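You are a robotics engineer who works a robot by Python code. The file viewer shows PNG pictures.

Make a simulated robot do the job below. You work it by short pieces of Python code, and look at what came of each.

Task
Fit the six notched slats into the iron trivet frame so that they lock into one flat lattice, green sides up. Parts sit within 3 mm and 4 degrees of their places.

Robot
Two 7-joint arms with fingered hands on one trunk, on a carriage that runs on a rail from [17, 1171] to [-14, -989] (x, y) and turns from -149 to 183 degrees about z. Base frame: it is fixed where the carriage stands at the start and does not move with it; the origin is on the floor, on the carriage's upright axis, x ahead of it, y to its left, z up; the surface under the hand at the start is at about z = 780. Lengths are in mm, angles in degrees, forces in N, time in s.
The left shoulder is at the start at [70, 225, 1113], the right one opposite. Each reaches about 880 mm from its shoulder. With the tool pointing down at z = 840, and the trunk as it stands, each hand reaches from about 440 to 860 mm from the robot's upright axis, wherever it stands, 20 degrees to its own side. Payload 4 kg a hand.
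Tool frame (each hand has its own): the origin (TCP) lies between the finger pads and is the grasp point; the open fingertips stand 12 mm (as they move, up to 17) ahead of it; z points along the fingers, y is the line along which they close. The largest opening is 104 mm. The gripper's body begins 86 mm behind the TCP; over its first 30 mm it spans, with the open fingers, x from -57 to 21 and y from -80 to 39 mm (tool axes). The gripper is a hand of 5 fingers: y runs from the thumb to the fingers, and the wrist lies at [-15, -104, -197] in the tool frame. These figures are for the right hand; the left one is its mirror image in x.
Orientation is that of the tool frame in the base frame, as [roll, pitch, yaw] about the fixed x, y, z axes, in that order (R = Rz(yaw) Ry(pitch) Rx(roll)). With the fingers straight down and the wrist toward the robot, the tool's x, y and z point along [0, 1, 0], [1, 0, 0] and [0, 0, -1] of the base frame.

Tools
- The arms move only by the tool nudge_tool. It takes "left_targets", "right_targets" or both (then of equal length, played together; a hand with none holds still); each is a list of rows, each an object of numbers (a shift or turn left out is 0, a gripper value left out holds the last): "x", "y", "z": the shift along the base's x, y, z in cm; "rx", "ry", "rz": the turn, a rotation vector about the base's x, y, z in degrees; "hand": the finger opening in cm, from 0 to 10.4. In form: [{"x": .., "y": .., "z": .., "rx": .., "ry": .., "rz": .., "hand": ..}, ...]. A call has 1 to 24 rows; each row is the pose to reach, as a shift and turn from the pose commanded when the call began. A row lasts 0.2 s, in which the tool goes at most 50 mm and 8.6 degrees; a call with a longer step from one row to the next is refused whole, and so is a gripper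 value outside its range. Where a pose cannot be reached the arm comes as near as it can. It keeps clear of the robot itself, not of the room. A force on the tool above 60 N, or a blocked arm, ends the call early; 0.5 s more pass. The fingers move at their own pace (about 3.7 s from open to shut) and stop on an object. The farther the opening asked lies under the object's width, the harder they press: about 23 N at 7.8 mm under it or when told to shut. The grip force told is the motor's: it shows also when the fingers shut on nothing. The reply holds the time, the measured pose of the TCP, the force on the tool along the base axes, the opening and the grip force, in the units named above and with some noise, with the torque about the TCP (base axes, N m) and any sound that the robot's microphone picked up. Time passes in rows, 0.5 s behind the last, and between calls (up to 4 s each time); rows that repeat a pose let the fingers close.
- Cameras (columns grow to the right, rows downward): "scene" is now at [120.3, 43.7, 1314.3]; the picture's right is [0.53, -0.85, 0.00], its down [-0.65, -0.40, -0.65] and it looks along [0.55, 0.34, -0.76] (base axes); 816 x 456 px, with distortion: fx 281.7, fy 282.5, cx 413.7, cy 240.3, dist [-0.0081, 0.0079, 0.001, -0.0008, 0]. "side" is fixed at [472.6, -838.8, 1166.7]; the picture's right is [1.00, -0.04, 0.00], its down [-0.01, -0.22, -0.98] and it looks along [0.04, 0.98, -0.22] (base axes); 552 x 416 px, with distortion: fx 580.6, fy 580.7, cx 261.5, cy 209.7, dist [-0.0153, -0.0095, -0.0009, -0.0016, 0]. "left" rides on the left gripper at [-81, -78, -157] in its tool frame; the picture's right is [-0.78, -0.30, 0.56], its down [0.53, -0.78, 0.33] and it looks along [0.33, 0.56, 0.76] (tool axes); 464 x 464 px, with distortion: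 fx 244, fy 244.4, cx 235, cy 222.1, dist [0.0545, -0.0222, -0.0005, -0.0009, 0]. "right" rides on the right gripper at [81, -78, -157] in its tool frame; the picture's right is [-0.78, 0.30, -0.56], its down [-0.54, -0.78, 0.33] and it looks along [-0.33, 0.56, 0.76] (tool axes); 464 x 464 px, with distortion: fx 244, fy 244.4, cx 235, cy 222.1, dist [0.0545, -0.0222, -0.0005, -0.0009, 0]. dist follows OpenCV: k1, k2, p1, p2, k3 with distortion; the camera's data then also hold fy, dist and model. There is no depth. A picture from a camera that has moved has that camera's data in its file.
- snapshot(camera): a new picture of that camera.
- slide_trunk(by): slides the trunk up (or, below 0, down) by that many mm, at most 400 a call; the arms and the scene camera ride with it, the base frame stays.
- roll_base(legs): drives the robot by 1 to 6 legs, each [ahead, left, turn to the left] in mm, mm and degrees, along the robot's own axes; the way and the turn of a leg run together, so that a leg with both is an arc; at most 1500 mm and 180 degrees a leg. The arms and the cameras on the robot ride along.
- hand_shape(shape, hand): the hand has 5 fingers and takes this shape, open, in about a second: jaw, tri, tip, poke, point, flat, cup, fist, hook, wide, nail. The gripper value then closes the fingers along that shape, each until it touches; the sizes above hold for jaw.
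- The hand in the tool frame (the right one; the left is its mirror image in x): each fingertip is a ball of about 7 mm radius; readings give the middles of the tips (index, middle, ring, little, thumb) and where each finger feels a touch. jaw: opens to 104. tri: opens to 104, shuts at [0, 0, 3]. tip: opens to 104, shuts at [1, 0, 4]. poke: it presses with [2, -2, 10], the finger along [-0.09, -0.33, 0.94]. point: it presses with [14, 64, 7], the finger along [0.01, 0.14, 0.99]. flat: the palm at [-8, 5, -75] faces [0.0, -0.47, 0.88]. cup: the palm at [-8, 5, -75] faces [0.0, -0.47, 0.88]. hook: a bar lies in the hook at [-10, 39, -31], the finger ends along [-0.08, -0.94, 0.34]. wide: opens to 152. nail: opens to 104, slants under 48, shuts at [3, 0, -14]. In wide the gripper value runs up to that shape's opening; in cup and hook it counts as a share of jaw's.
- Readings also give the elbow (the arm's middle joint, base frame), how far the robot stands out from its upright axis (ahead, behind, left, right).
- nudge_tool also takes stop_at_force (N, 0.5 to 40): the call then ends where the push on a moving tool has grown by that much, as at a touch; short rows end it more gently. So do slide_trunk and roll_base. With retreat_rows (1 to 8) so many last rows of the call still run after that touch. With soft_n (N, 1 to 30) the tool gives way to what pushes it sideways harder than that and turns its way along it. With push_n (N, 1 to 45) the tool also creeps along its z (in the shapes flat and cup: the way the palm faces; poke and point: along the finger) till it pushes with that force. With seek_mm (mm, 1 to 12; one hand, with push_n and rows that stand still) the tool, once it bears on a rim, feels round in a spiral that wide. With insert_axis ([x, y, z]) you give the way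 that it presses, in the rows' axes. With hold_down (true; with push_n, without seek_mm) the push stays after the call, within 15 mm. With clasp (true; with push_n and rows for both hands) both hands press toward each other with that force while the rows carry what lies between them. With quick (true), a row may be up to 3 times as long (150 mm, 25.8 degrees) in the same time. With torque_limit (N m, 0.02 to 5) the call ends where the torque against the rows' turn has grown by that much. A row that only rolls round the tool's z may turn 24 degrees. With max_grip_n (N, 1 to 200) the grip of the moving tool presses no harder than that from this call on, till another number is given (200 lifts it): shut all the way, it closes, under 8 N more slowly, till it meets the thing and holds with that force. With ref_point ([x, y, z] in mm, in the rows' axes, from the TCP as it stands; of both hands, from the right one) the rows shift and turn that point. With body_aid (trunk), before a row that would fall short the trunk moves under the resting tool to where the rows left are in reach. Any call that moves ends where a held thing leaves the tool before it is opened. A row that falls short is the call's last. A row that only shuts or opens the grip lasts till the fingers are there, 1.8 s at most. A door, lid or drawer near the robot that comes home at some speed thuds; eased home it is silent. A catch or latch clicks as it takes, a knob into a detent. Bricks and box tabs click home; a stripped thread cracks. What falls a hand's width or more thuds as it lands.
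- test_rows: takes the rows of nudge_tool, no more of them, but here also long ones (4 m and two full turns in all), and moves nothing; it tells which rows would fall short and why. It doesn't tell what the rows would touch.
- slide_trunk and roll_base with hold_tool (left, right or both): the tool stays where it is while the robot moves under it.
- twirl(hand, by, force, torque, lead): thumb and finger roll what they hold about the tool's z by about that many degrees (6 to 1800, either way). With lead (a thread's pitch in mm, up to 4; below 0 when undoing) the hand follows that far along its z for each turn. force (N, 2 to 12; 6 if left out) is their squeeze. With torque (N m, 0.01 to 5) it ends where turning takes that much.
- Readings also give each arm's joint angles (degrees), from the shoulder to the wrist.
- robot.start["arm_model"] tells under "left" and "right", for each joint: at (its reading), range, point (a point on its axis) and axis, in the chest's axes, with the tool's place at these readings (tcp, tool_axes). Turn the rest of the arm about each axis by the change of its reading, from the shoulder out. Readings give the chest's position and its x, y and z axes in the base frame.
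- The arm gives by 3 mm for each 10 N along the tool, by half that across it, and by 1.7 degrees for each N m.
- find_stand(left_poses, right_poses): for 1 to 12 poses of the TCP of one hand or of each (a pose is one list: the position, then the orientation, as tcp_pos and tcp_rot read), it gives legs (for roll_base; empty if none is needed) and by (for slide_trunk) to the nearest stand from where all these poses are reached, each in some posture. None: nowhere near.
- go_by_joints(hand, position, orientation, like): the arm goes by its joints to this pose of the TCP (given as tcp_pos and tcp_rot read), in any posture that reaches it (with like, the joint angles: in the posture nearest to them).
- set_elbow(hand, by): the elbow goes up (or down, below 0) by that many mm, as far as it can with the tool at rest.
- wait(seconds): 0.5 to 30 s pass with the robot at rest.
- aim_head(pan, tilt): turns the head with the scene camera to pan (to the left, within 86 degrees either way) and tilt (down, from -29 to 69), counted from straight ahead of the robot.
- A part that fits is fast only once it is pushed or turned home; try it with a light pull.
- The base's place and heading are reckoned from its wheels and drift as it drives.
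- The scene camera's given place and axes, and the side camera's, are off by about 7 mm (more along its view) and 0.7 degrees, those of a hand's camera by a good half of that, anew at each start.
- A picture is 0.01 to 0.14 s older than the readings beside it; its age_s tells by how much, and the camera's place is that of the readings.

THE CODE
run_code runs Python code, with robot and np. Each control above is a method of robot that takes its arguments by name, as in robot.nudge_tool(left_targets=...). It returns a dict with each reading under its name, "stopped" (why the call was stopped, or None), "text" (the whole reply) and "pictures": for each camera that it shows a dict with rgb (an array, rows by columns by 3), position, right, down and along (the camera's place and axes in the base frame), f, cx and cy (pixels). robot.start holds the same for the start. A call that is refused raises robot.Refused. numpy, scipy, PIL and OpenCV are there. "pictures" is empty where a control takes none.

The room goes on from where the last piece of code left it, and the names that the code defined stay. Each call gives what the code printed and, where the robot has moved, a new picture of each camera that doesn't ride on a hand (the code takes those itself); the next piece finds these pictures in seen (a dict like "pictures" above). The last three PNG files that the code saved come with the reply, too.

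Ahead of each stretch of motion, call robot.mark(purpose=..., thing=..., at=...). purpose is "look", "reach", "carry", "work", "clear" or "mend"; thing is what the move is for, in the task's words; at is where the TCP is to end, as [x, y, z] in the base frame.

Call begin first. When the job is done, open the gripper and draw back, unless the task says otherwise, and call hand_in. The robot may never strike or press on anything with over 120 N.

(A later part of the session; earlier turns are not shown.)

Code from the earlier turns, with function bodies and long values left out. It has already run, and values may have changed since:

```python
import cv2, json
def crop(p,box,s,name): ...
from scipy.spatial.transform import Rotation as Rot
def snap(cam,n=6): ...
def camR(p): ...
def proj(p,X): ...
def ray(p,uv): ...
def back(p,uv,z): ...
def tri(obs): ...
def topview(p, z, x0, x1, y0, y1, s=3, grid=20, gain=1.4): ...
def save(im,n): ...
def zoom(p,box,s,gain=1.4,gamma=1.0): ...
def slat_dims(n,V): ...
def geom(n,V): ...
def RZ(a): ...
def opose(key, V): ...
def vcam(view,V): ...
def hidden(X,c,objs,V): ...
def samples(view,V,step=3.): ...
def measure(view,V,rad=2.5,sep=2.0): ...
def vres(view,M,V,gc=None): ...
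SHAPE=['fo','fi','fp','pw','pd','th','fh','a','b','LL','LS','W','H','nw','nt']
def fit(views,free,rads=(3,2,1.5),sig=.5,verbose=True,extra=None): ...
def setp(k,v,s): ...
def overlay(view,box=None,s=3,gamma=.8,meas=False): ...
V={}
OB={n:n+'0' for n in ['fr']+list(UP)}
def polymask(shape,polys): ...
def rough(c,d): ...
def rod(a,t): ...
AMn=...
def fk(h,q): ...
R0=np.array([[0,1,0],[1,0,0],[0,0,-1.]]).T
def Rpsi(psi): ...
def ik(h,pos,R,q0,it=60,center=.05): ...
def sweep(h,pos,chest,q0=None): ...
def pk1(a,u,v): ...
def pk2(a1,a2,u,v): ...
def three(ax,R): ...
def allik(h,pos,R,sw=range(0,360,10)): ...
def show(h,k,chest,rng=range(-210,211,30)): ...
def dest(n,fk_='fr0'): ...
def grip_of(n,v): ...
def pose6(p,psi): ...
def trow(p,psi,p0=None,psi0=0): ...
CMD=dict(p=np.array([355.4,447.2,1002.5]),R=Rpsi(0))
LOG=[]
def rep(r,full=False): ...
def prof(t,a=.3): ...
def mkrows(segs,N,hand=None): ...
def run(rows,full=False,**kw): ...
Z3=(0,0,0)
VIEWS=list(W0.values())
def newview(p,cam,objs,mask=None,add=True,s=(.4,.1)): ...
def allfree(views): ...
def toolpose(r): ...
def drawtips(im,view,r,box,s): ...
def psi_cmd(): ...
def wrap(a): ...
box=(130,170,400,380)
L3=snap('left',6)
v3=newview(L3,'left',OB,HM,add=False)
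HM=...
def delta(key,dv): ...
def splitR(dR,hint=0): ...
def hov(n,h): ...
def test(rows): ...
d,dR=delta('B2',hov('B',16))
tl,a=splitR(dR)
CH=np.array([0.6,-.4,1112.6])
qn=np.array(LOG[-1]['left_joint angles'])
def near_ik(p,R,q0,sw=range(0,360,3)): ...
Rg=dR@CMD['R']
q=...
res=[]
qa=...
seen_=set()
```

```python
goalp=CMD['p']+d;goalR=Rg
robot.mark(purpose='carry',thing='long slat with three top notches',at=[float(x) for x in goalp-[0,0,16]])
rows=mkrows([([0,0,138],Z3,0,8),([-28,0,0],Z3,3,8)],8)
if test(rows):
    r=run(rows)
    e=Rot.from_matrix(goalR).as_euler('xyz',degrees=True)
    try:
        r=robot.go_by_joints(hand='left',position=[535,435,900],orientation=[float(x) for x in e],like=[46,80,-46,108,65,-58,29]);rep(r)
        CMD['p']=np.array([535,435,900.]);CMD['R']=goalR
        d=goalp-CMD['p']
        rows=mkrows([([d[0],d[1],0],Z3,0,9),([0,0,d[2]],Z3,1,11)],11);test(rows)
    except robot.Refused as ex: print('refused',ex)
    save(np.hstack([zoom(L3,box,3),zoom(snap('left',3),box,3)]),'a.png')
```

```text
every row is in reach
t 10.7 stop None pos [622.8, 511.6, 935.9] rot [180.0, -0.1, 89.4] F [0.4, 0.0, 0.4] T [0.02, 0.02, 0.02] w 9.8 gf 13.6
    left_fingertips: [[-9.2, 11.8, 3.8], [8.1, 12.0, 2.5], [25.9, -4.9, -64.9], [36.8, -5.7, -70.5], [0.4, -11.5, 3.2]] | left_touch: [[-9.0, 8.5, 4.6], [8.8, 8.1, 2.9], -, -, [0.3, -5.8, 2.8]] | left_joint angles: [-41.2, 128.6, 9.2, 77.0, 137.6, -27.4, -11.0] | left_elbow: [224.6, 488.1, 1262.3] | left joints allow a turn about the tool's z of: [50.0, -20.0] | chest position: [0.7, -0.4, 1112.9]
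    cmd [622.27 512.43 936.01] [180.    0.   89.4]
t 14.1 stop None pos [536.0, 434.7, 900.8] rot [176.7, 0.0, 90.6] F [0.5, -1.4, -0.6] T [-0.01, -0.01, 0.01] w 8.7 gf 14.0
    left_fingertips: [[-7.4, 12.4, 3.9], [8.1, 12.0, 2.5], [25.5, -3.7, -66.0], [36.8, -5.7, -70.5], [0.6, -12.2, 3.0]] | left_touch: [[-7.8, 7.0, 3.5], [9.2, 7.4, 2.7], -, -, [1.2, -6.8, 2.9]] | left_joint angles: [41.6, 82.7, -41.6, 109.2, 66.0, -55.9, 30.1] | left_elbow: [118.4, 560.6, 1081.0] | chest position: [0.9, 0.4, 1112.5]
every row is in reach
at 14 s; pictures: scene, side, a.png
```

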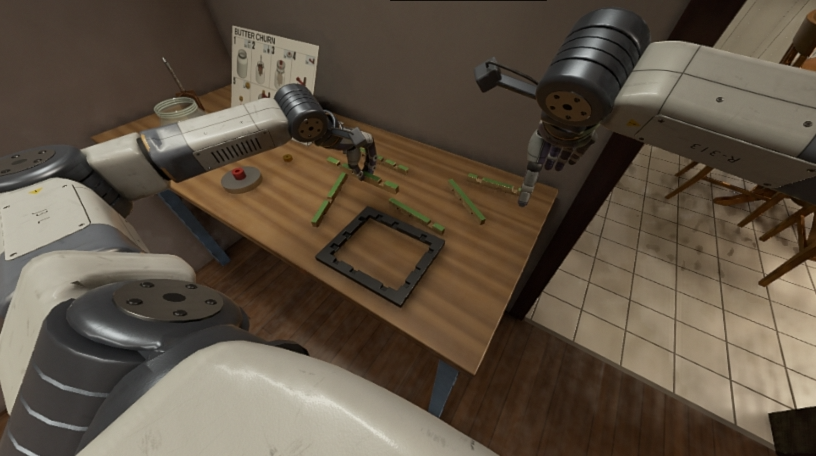

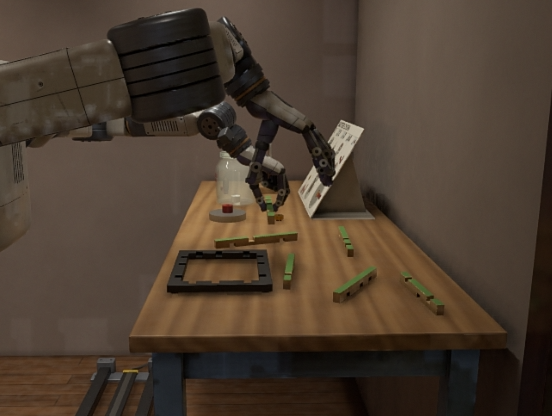

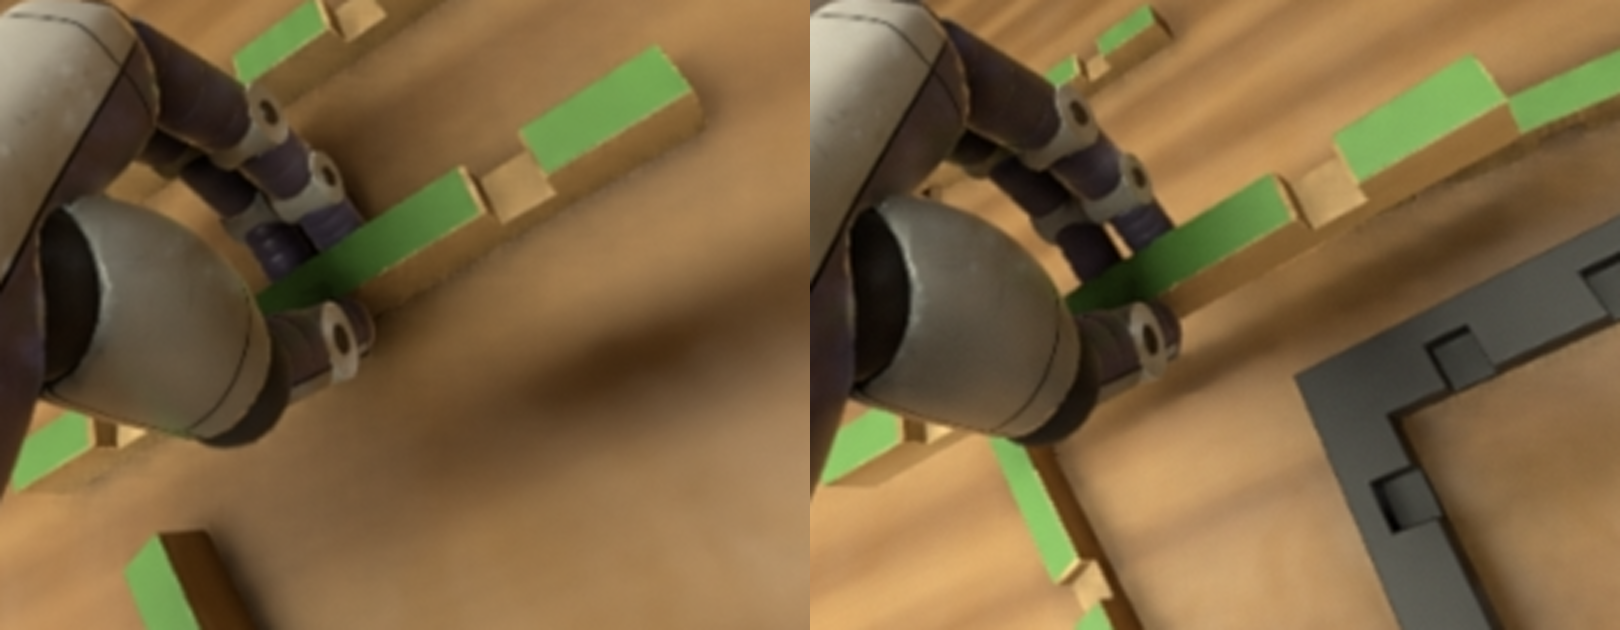

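```python
def armmask(p,r):
    m=np.zeros(p['rgb'].shape[:2],np.uint8);caps=[]
    for h,sx in (('left',1),('right',-1)):
        t=np.array(r[h+'_tcp_pos']);R=Rot.from_euler('xyz',r[h+'_tcp_rot'],degrees=True).as_matrix();f=np.array(r[h+'_fingertips']);w=lambda v:t+R@(np.array(v)*[sx,1,1])
        for i in (0,1):
            k=t+R@(f[i]+[0,19,-28]);caps+=[(t+R@f[i],k,10),(k,w([f[i][0]*sx,25,-80]),12)]
        caps+=[(t+R@f[4],w([0,-30,-45]),11),(w([0,-30,-45]),w([0,-35,-85]),18),(w([8,15,-85]),w([8,-60,-150]),30),(w([32,15,-70]),w([30,-50,-140]),30),(w([15,-60,-150]),w([15,-104,-197]),42),(w([-81,-78,-157]),w([0,-80,-170]),22)]
        caps+=[(w([15,-104,-197]),np.array(r[h+'_elbow']),48),(np.array(r[h+'_elbow']),np.array(r['chest position'])+[70,225*sx,0],60)]
    for a,b,rad in caps:
        for s in np.linspace(0,1,25):
            X=a+(b-a)*s;c=camR(p)@(X-p['position'])
            if c[2]>60 and np.hypot(c[0],c[1])<2*c[2]:
                u=proj(p,X);cv2.circle(m,(int(round(u[0])),int(round(u[1]))),int(rad*p['f']/c[2]+1.5),1,-1)
    return m>0
def look(add=True,n=8,cams=('left','scene','side'),hm=None):
    out=[]
    for c in cams:
        v=newview(snap(c,n),c,OB,add=add,s=(.5,.1))
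        v['mask']=(HM if hm is None else hm) if c=='left' else armmask(vcam(v,V),LOG[-1]);v['r']=LOG[-1];out.append(v)
    return out
def incam(view,key):
    c=vcam(view,V);R,t=opose(key,V);return camR(c)@R,camR(c)@(t-c['position'])
def fromcam(view,rel):
    c=vcam(view,V);R=camR(c).T@rel[0];t=c['position']+camR(c).T@rel[1]
    return np.r_[t-[0,0,V['zt'][0]],Rot.from_matrix(R).as_euler('xyz',degrees=True)]
NK=[10]
def newkey(n):
    NK[0]+=1;return f'{n}{NK[0]}'
def look_held(n,rel,sg=(2,2,2,3,1.5,1.5),add=True):
    k=newkey(n);OB[n]=k;vs=look(add);setp(k,fromcam(vs[0],rel),sg);print('pred',V[k])
    fit(vs,[k,vs[0]['ck'][1],vs[1]['ck'][1]],rads=(4,3,2,1.5,1.2));return vs,k
def showall(vs,c,box=(90,110,430,420),s=4):
    save(overlay(vs[0],box,s),'a.png');ims=[]
    for v in vs[1:]:
        u=proj(vcam(v,V),np.array(c,float)).astype(int);ims.append(overlay(v,(u[0]-75,u[1]-42,u[0]+75,u[1]+42),8))
    if ims: save(np.vstack(ims),'b.png')
vs,k=look_held('B',incam(v3,'B2'));showall(vs,CMD['p'],(100,110,464,464))
```

```text
pred [536.94 447.07 101.17  -0.02  -0.32 -89.8 ]
  n/medres [(985, 0.1), (446, 0.09), (352, 0.12)]
   B11 [537.88 446.55 100.76   1.59   0.03 -91.  ] +- [0.2  0.13 0.28 0.4  0.18 0.11]
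   v5 [ 0.76 -0.69  0.22 -0.01 -0.05 -0.11] +- [0.17 0.13 0.09 0.03 0.04 0.02]
   v6 [-0.04  0.02  0.01  0.   -0.    0.02] +- [0.43 0.42 0.34 0.03 0.03 0.04]
at 14 s; pictures: a.png, b.png
```

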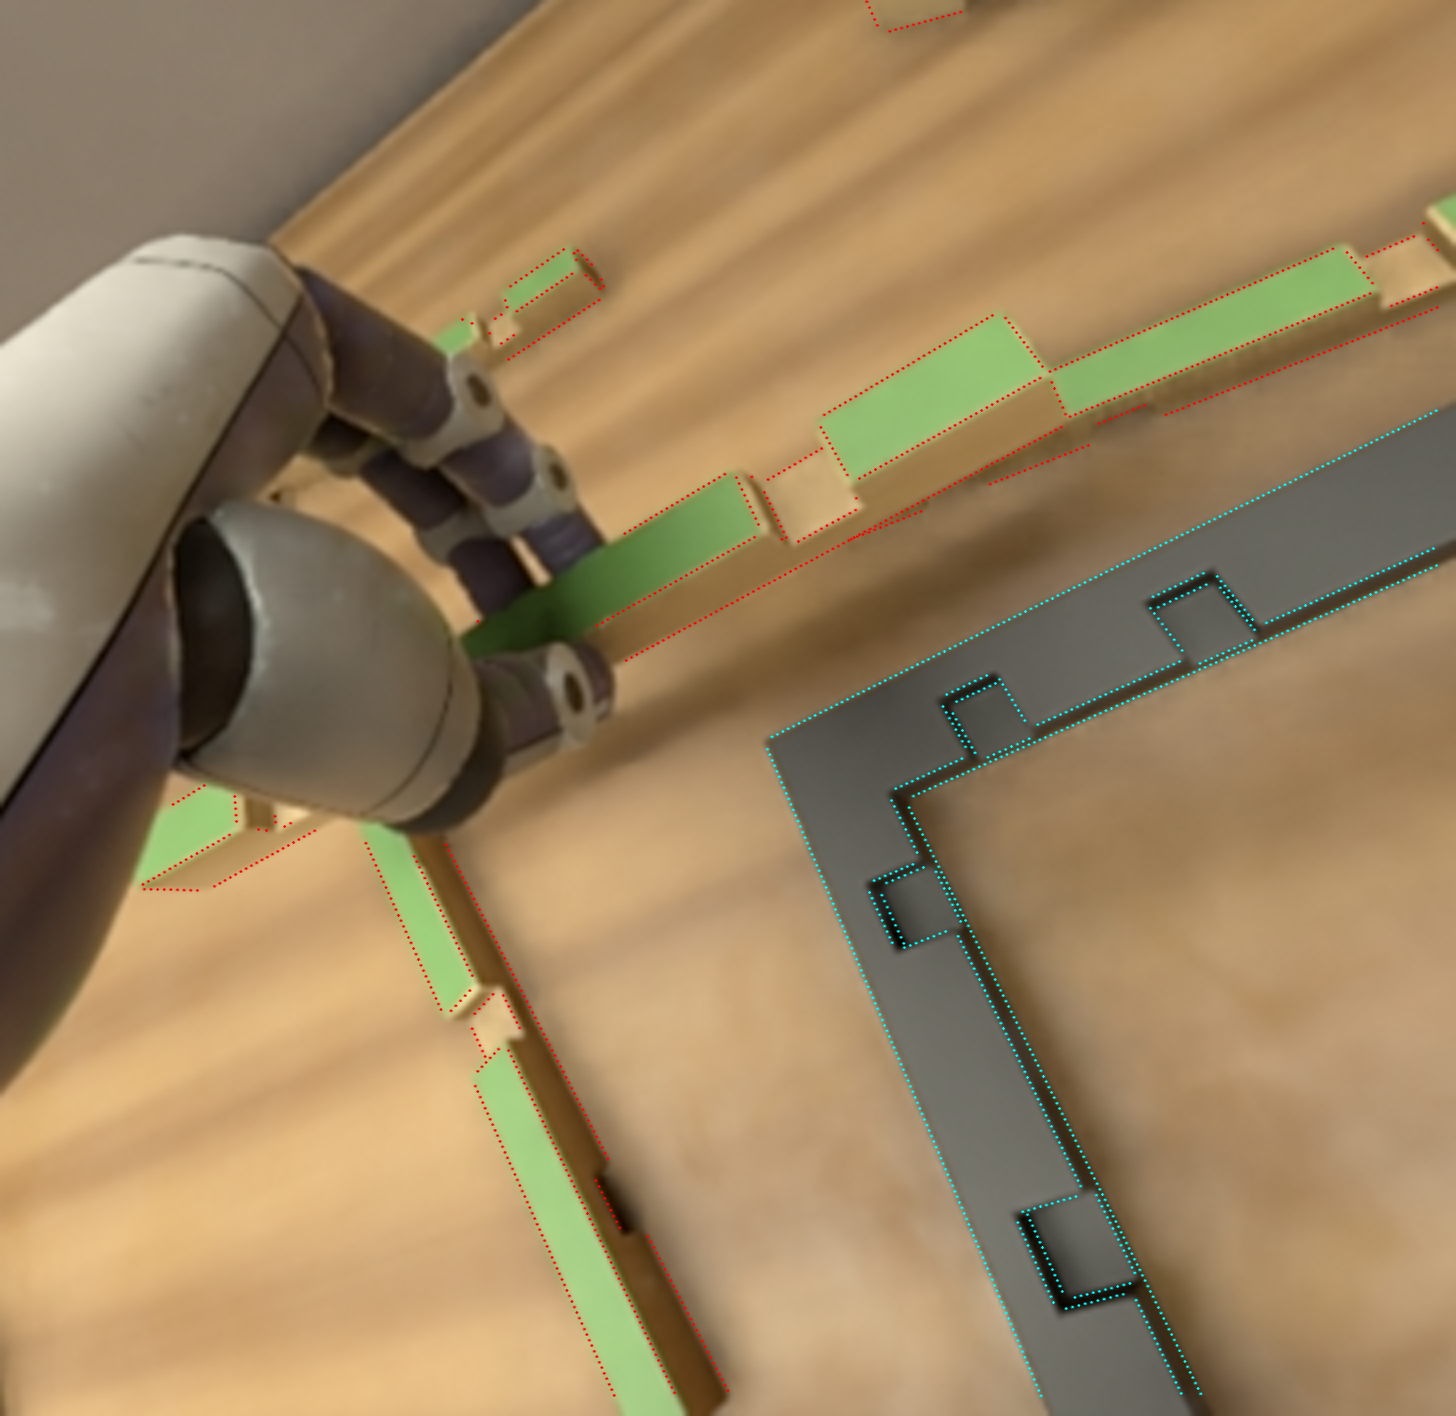

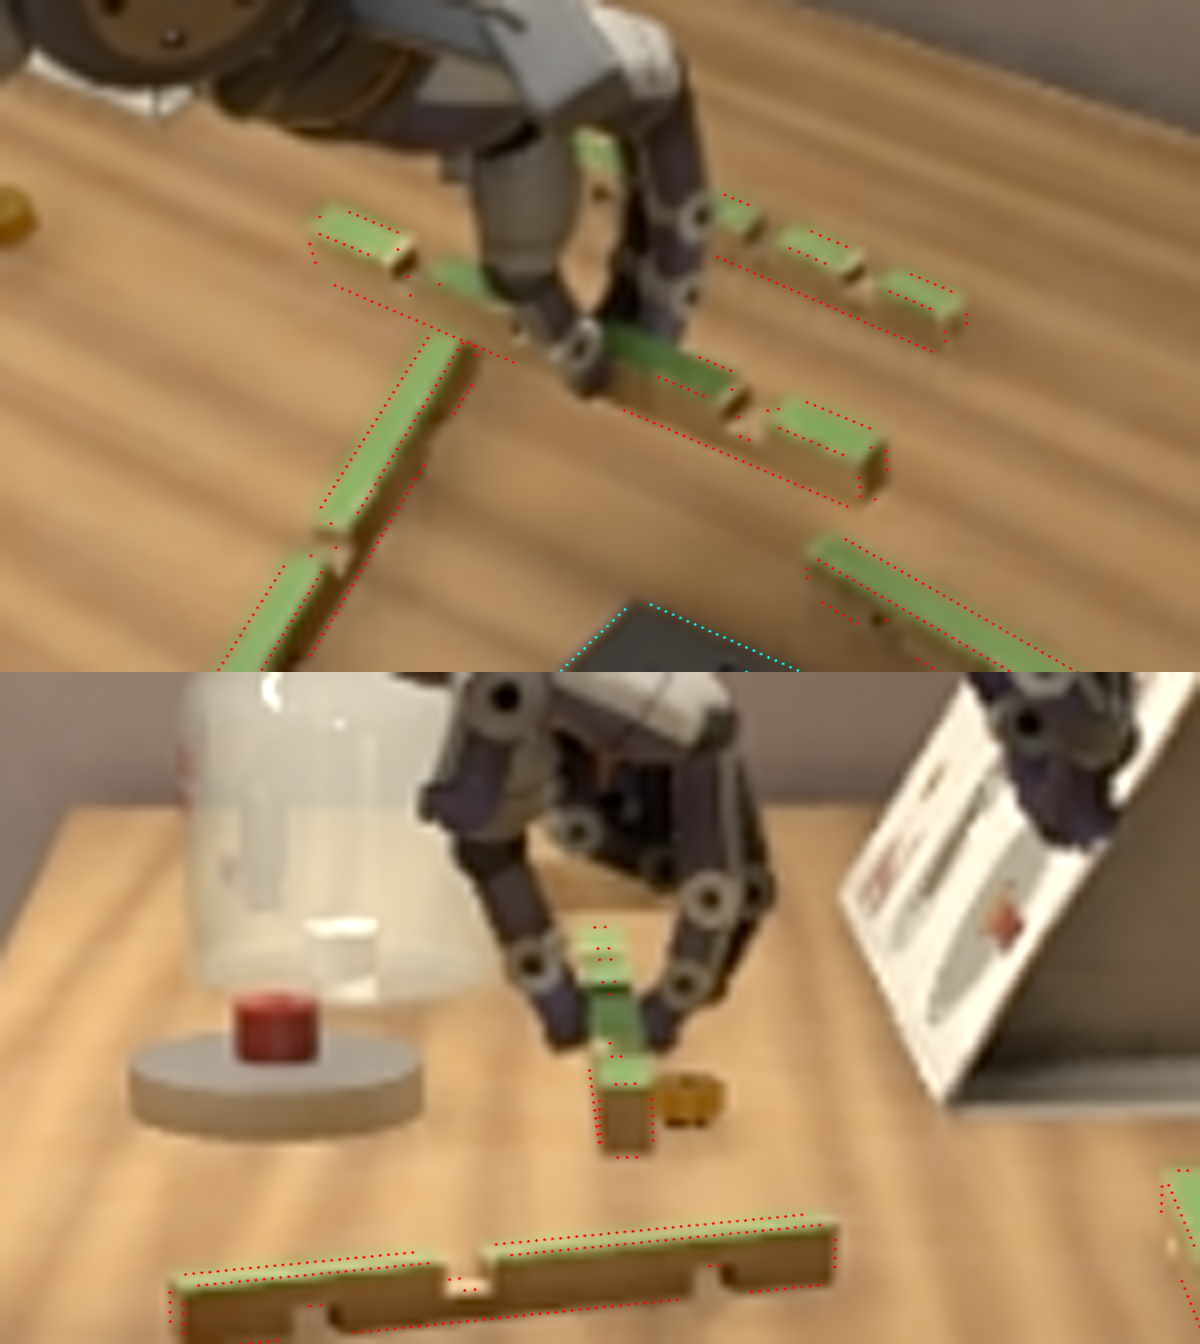

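```python
fit(VIEWS,SHAPE+['zt']+allfree(VIEWS),rads=(1.5,1.2),verbose=SHAPE+['zt','fr0','m_left',k])
rel=incam(vs[0],k)
d,dR=delta(k,hov('B',14));tl,a=splitR(dR);print(d,tl,a)
rows=mkrows([(Z3,tl,0,9),([d[0],d[1],0],(0,0,a),0,9),([0,0,d[2]],Z3,1,12,.4)],12)
if test(rows):
    r=run(rows)
    vs,k=look_held('B',rel);print('err',V[k]-hov('B',0));showall(vs,CMD['p'])
```

```text
n/medres [(468, 0.1), (355, 0.12), (746, 0.08), (227, 0.06), (348, 0.07), (464, 0.09), (341, 0.12), (316, 0.07), (985, 0.08), (453, 0.1), (345, 0.12)]
   fo [ 99.89 117.96] +- [0.15 0.19]
   fi [76.1  94.25] +- [0.12 0.16]
   fp [ 90.37 108.5 ] +- [0.17 0.21]
   pw [14.76] +- [0.18]
   pd [9.36] +- [0.3]
   th [14.03] +- [0.1]
   fh [17.88] +- [0.2]
   a [-53.09  -8.85  52.85] +- [0.29 0.13 0.16]
   b [ 65.81  15.87 -66.01] +- [0.18 0.15 0.18]
   LL [215.67] +- [0.44]
   LS [179.76] +- [0.36]
   W [13.74] +- [0.04]
   H [19.61] +- [0.12]
   nw [14.36] +- [0.25]
   nt [17.03] +- [0.12]
   zt [780.81] +- [1.5]
   fr0 [430.89 318.62   0.     0.     0.     0.06] +- [1.2  1.24 0.   0.   0.   0.1 ]
   m_left [-1.7   2.25  1.03 -0.25 -0.27  0.1 ] +- [1.32 1.28 1.37 0.08 0.08 0.09]
   B11 [537.26 446.82 100.75   1.49   0.11 -90.93] +- [1.24 1.25 0.33 0.43 0.19 0.14]
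[-114.52 -128.21  -78.16] [-0.09  1.49 -0.  ] 0.9860140888760043
every row is in reach
t 16.8 stop None pos [420.5, 306.9, 821.1] rot [178.6, 0.0, 91.3] F [-0.1, -0.1, -0.1] T [0.0, 0.0, -0.01] w 9.3 gf 13.4
    left_fingertips: [[-7.4, 12.4, 3.9], [8.1, 12.0, 2.5], [25.5, -3.7, -66.0], [36.8, -5.7, -70.5], [-1.0, -12.1, 3.9]] | left_touch: [[-8.0, 6.3, 4.6], [9.3, 7.6, 2.8], -, -, [-0.3, -7.3, 3.3]] | left_joint angles: [29.1, 83.3, -49.5, 137.7, 35.5, -61.5, 66.7] | left_elbow: [108.5, 561.5, 1072.7] | left joints allow a turn about the tool's z of: [230.0, -100.0] | chest position: [0.9, 0.3, 1112.5]
    cmd [420.48 306.79 821.84] [178.22  -0.11  91.62]
pred [423.4  319.27  22.98  -0.23   0.15 -90.2 ]
  n/medres [(1021, 0.11), (352, 0.09), (317, 0.11)]
   B12 [422.16 318.27  22.37  -0.83  -0.01 -89.47] +- [0.16 0.14 0.27 0.33 0.18 0.1 ]
   v7 [ 1.05  0.37  0.05  0.07 -0.07  0.05] +- [0.12 0.09 0.05 0.02 0.03 0.02]
   v8 [ 0.02  0.05 -0.05  0.    0.   -0.  ] +- [0.44 0.41 0.36 0.03 0.04 0.05]
err [ 0.11 -0.33 13.86 -0.83 -0.01  0.47]
at 17 s; pictures: scene, side, a.png, b.png
```

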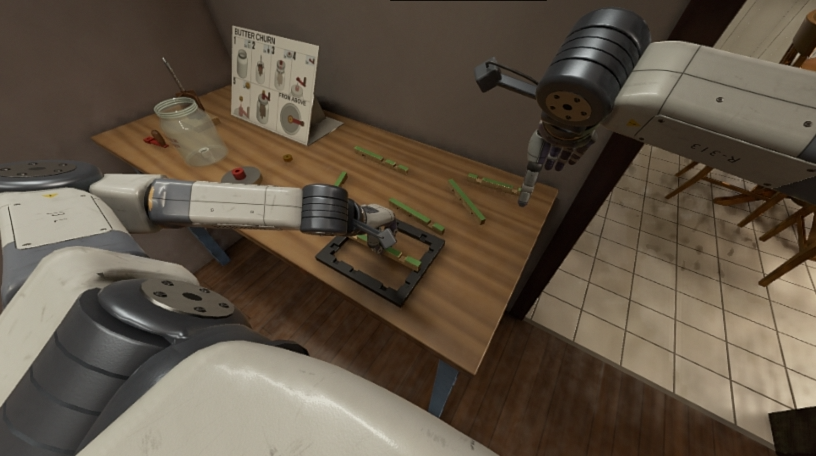

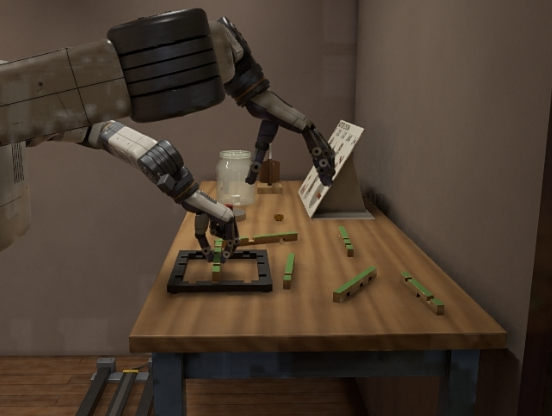

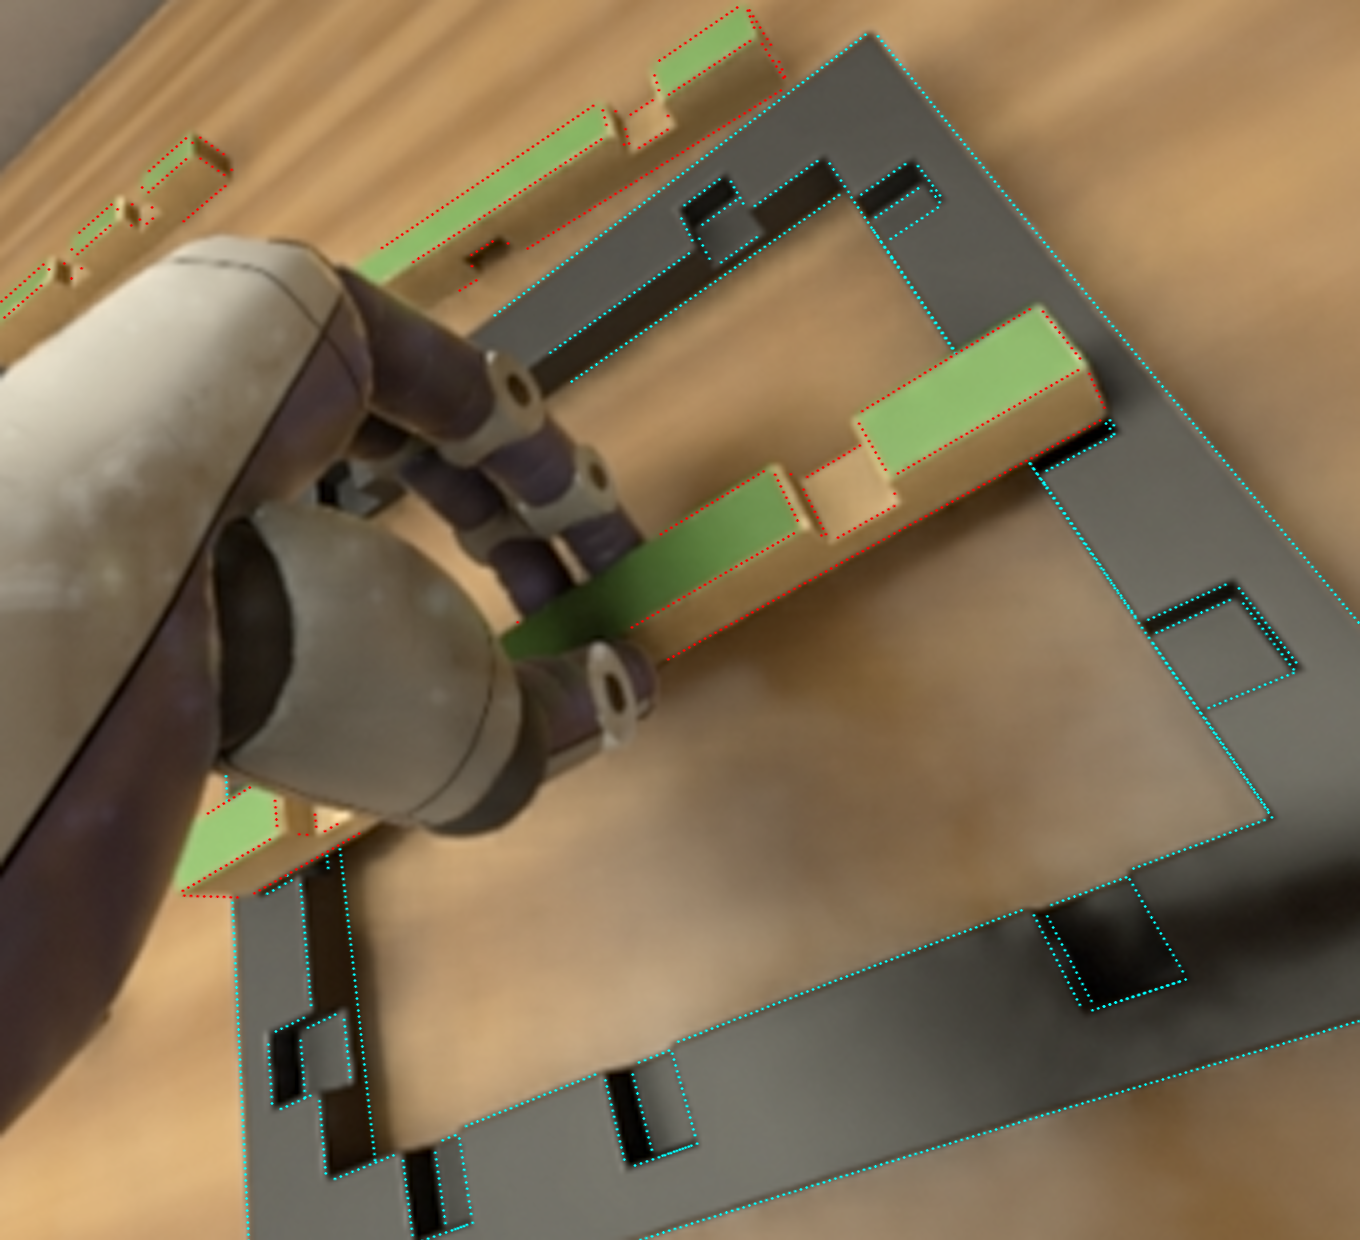

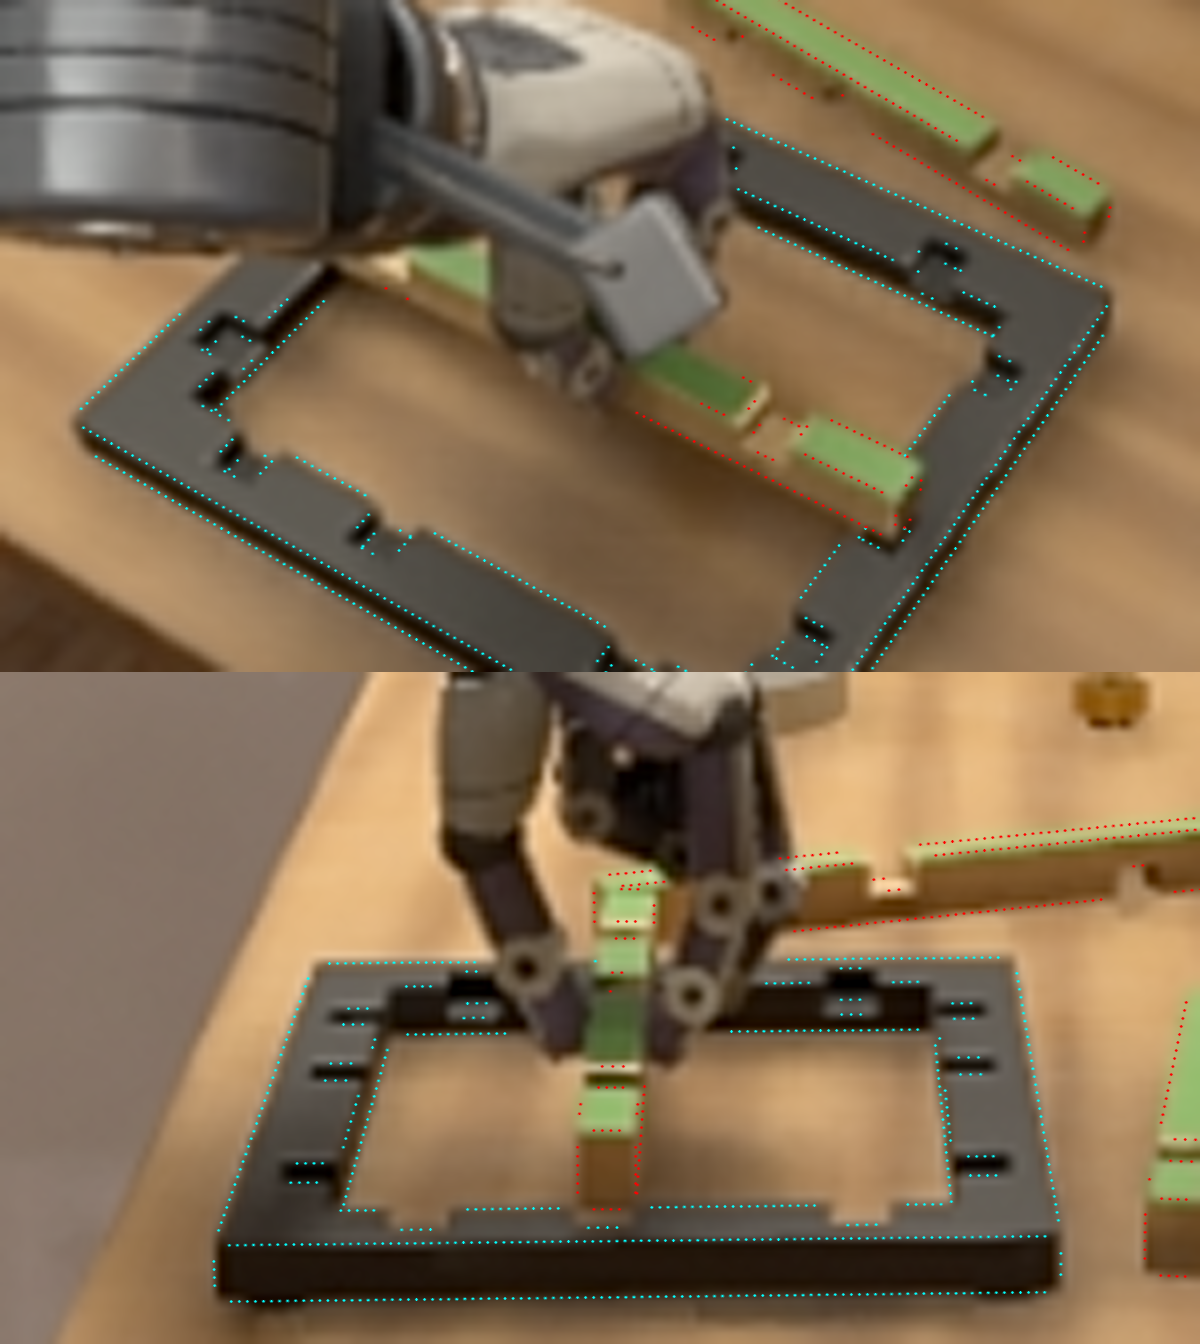

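```python
fit(VIEWS,SHAPE+['zt']+allfree(VIEWS),rads=(1.5,1.2),verbose=SHAPE+['zt','fr0','m_left',k])
print('err',V[k]-hov('B',0))
def step_to(n,h,N=4,corr=True,show=True,off=(0,0),add=False,**kw):
    global vs,k,r
    rel=incam(vs[0],k);d,dR=delta(k,hov(n,h)+[off[0],off[1],0,0,0,0]);rv=Rot.from_matrix(dR).as_rotvec(degrees=True)
    if not corr: d[:2]=0;rv=np.zeros(3)
    print('move',d,rv)
    r=run(mkrows([([d[0],d[1],0],rv,0,2),([0,0,d[2]],Z3,0,N)],N),**kw)
    vs,k=look_held(n,rel,add=add);e=V[k]-hov(n,0);e[5]=wrap(e[5]);print('err',e)
    if show: showall(vs,CMD['p'])
    return e
e=step_to('B',10.8,3)
```

```text
n/medres [(464, 0.1), (354, 0.13), (740, 0.08), (225, 0.06), (348, 0.07), (461, 0.09), (340, 0.12), (315, 0.07), (986, 0.09), (451, 0.09), (343, 0.12), (1021, 0.09), (349, 0.09), (314, 0.11)]
   fo [ 99.93 117.73] +- [0.13 0.16]
   fi [75.98 94.03] +- [0.1  0.13]
   fp [ 90.37 108.33] +- [0.14 0.17]
   pw [15.02] +- [0.11]
   pd [9.36] +- [0.15]
   th [13.95] +- [0.08]
   fh [17.98] +- [0.16]
   a [-53.24  -8.85  52.81] +- [0.11 0.1  0.14]
   b [ 65.76  15.77 -66.02] +- [0.14 0.1  0.14]
   LL [215.6] +- [0.37]
   LS [179.47] +- [0.31]
   W [13.73] +- [0.04]
   H [19.65] +- [0.1]
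   nw [14.39] +- [0.22]
   nt [17.03] +- [0.1]
   zt [780.97] +- [1.48]
   fr0 [431.23 318.92   0.     0.     0.     0.06] +- [1.03 1.05 0.   0.   0.   0.08]
   m_left [-1.73  2.18  1.22 -0.24 -0.26  0.13] +- [1.2  1.12 1.3  0.07 0.06 0.08]
   B12 [422.47 318.65  22.38  -0.76  -0.05 -89.47] +- [1.04 1.06 0.3  0.35 0.18 0.13]
err [ 0.09 -0.26 13.76 -0.76 -0.05  0.47]
move [-0.43  0.27 -3.  ] [ 0.05 -0.76 -0.47]
t 17.5 stop None pos [420.2, 307.3, 819.0] rot [177.6, 0.2, 91.3] F [-1.1, 1.0, -0.2] T [-0.04, -0.03, 0.05] w 9.3 gf 14.2
    left_fingertips: [[-7.4, 12.4, 3.9], [8.1, 12.0, 2.5], [25.5, -3.7, -66.0], [36.8, -5.7, -70.5], [-1.0, -12.1, 3.9]] | left_touch: [[-7.3, 7.4, 3.5], [9.3, 7.3, 2.8], -, -, [-0.1, -7.0, 3.7]] | left_joint angles: [28.2, 83.8, -49.8, 137.9, 33.5, -60.3, 68.0] | left_elbow: [105.9, 561.9, 1074.5] | left joints allow a turn about the tool's z of: [230.0, -100.0] | chest position: [0.8, 0.3, 1112.5]
    cmd [420.05 307.06 818.84] [177.45  -0.15  91.15]
pred [421.59 318.15  20.25   0.15  -0.07 -89.54]
  n/medres [(1038, 0.09), (344, 0.09), (315, 0.11)]
   B13 [422.52 319.03  19.98   0.16  -0.14 -89.53] +- [0.17 0.13 0.27 0.33 0.18 0.1 ]
   v9 [-0.91 -0.19  1.13  0.01 -0.03  0.05] +- [0.12 0.09 0.05 0.02 0.03 0.02]
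   v10 [-0.01  0.05 -0.05  0.   -0.   -0.01] +- [0.44 0.41 0.36 0.03 0.04 0.05]
err [ 0.14  0.12 11.36  0.16 -0.14  0.41]
at 18 s; pictures: scene, side, a.png, b.png
```

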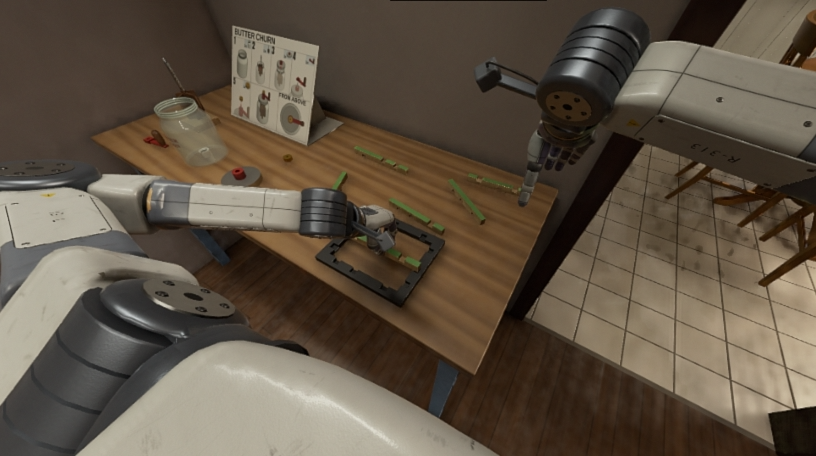

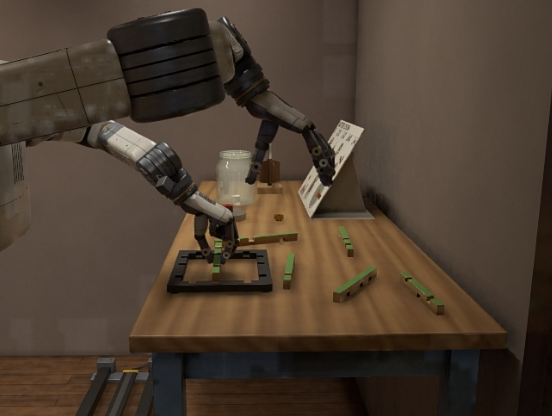

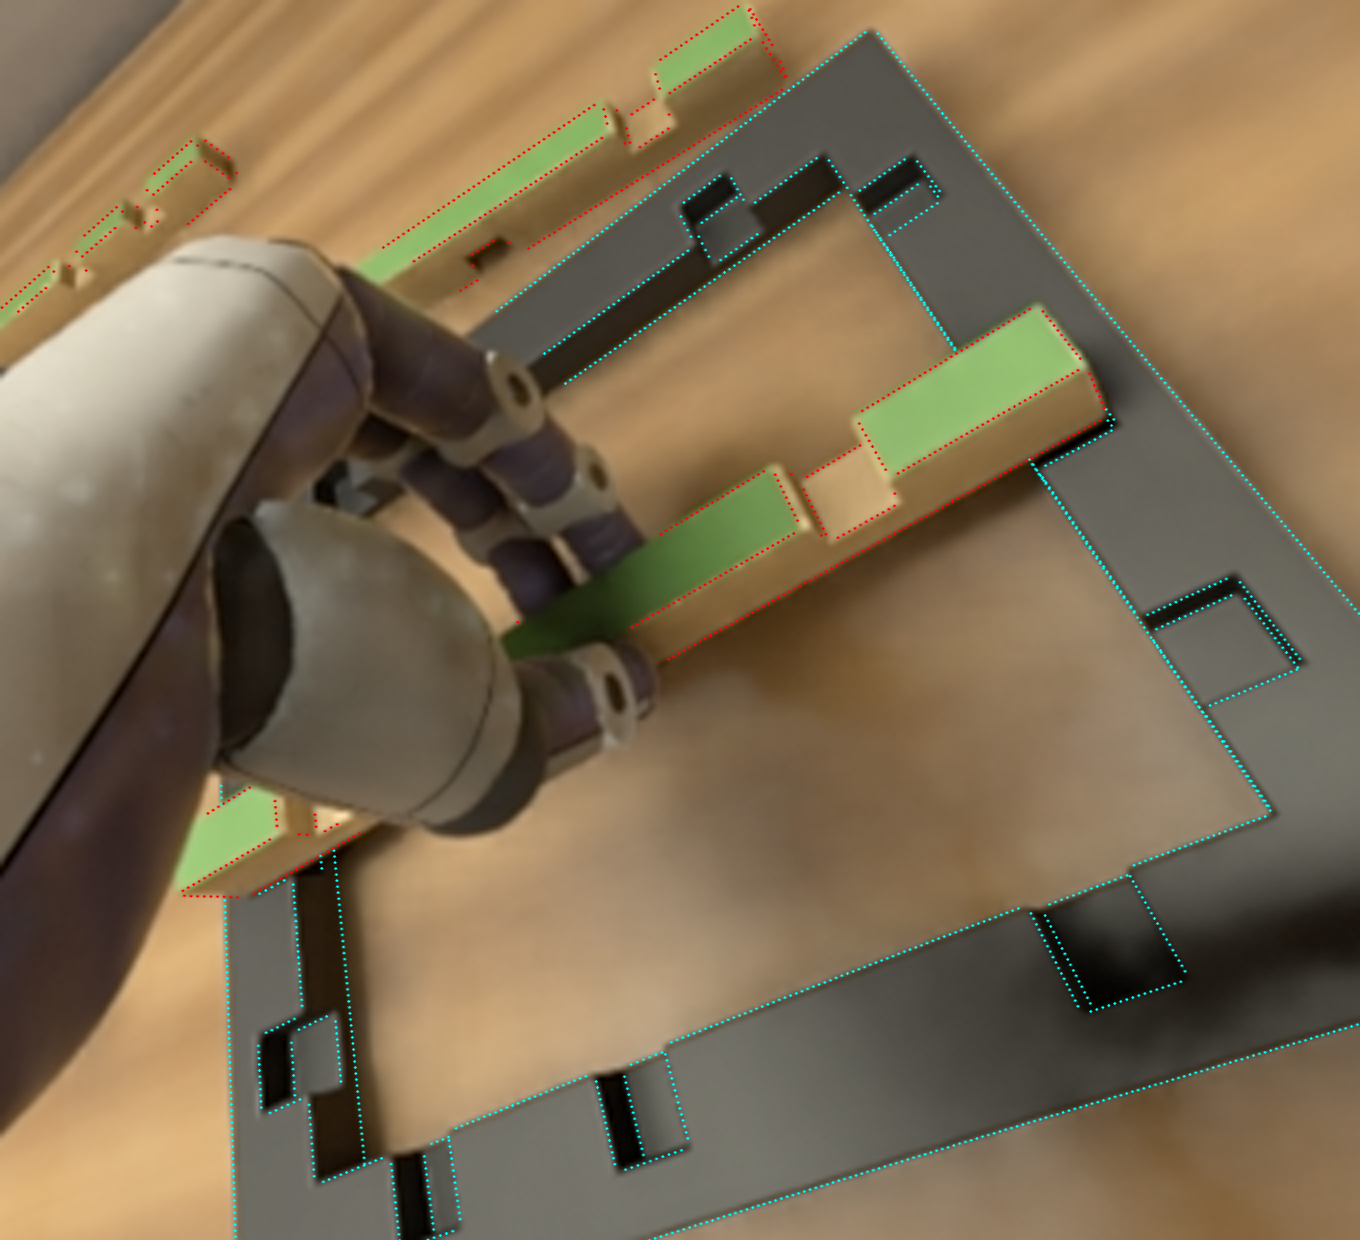

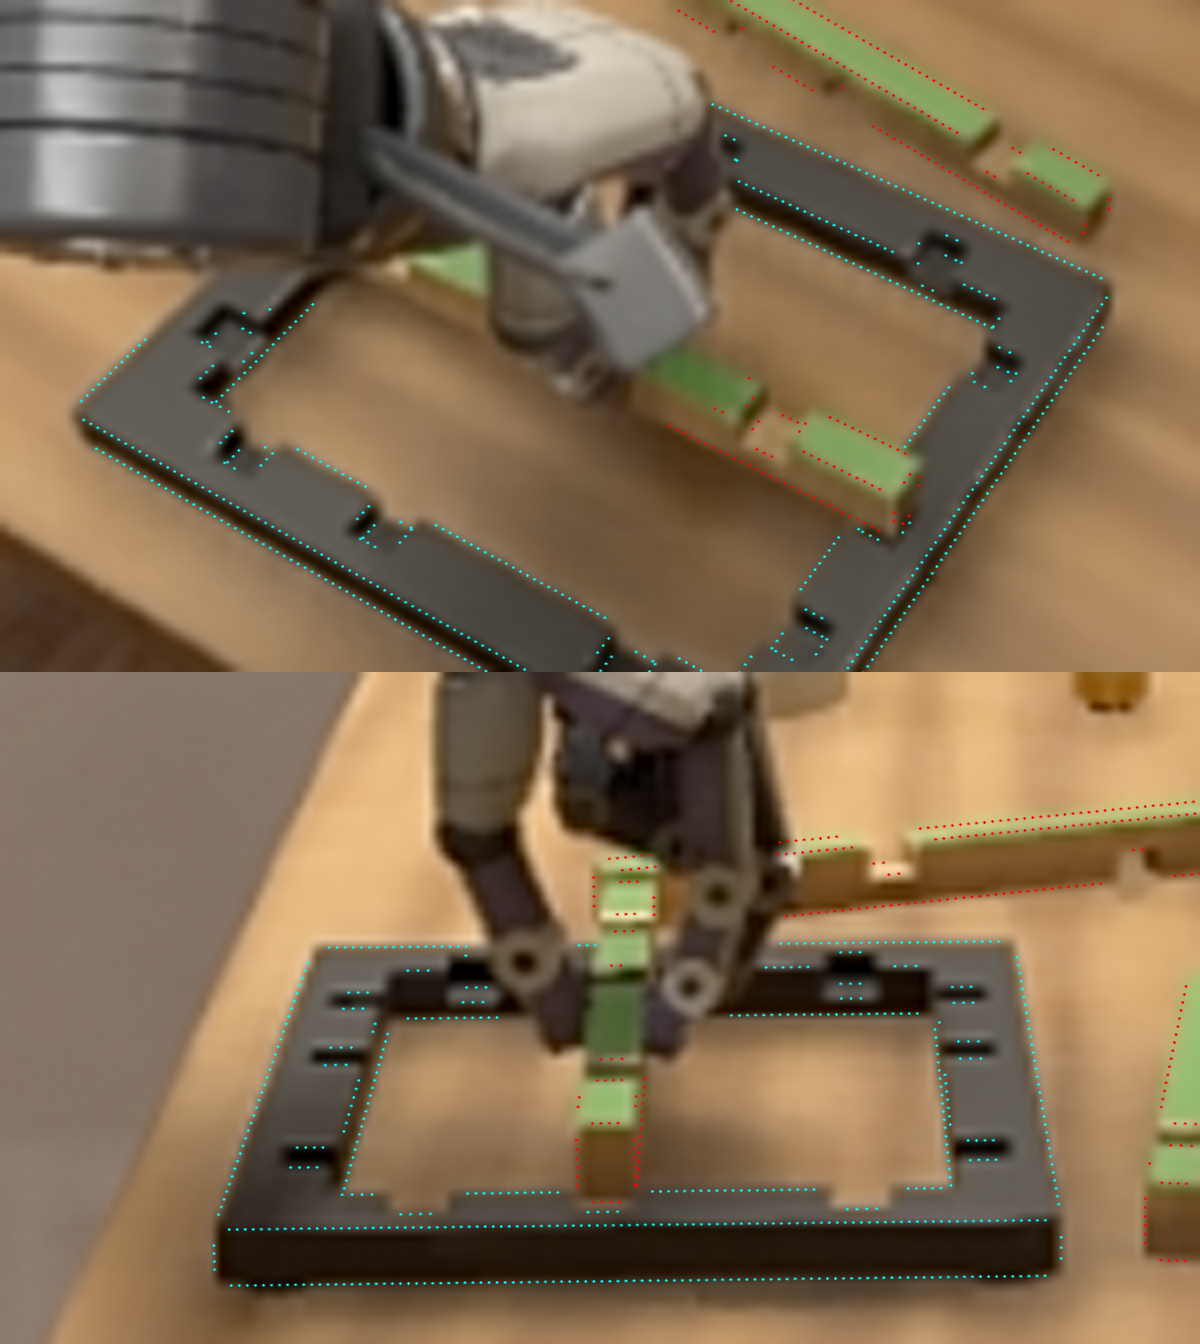

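```python
def step_to(n,h,N=4,corr=True,show=True,off=(0,0),add=False,z0=0,gain=(1,1,1),**kw):
    global vs,k,r
    rel=incam(vs[0],k);tgt=hov(n,h)+[off[0],off[1],0,0,0,0]
    tgt[3:]=V[k][3:]+wrap(tgt[3:]-V[k][3:])*np.array(gain)
    d,dR=delta(k,tgt);rv=Rot.from_matrix(dR).as_rotvec(degrees=True)
    if not corr: d[:2]=0;rv=np.zeros(3)
    print('move',d,rv)
    r=run(mkrows([([d[0],d[1],0],rv,0,2),([0,0,d[2]],Z3,z0,N)],N),**kw)
    vs,k=look_held(n,rel,add=add);e=V[k]-hov(n,0);e[5]=wrap(e[5]);print('err',e)
    if show: showall(vs,CMD['p'])
    return e
e=step_to('B',5.5,6,z0=1,gain=(0,0,1),stop_at_force=3)
```

```text
move [-0.23 -0.1  -5.86] [ 0.    0.   -0.41]
t 19.1 stop None pos [420.5, 307.8, 813.7] rot [177.5, 0.1, 90.9] F [0.0, -0.1, -0.9] T [0.03, -0.03, -0.03] w 9.3 gf 13.7
    left_fingertips: [[-7.4, 12.4, 3.9], [8.1, 12.0, 2.5], [25.5, -3.7, -66.0], [36.8, -5.7, -70.5], [-1.0, -12.1, 3.9]] | left_touch: [[-7.6, 6.4, 3.8], [8.4, 6.7, 2.1], -, -, [-0.2, -7.0, 3.0]] | left_joint angles: [27.5, 83.7, -50.3, 137.4, 32.4, -59.3, 68.0] | left_elbow: [105.5, 559.4, 1073.8] | left joints allow a turn about the tool's z of: [230.0, -100.0] | chest position: [0.7, 0.3, 1112.5]
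    cmd [419.82 306.96 812.98] [177.45  -0.15  90.74]
pred [422.96 318.08  13.94   0.17  -0.2  -89.98]
  n/medres [(1025, 0.09), (342, 0.09), (308, 0.12)]
   B14 [422.34 319.37  14.13   0.13   0.06 -89.95] +- [0.18 0.14 0.27 0.35 0.17 0.1 ]
   v11 [-0.71  0.94  0.    0.02  0.04 -0.05] +- [0.1  0.08 0.05 0.02 0.02 0.01]
   v12 [-0.01  0.08 -0.05  0.    0.   -0.  ] +- [0.44 0.41 0.36 0.03 0.04 0.05]
err [-0.04  0.46  5.51  0.13  0.06 -0.01]
at 19 s; pictures: scene, side, a.png, b.png
```

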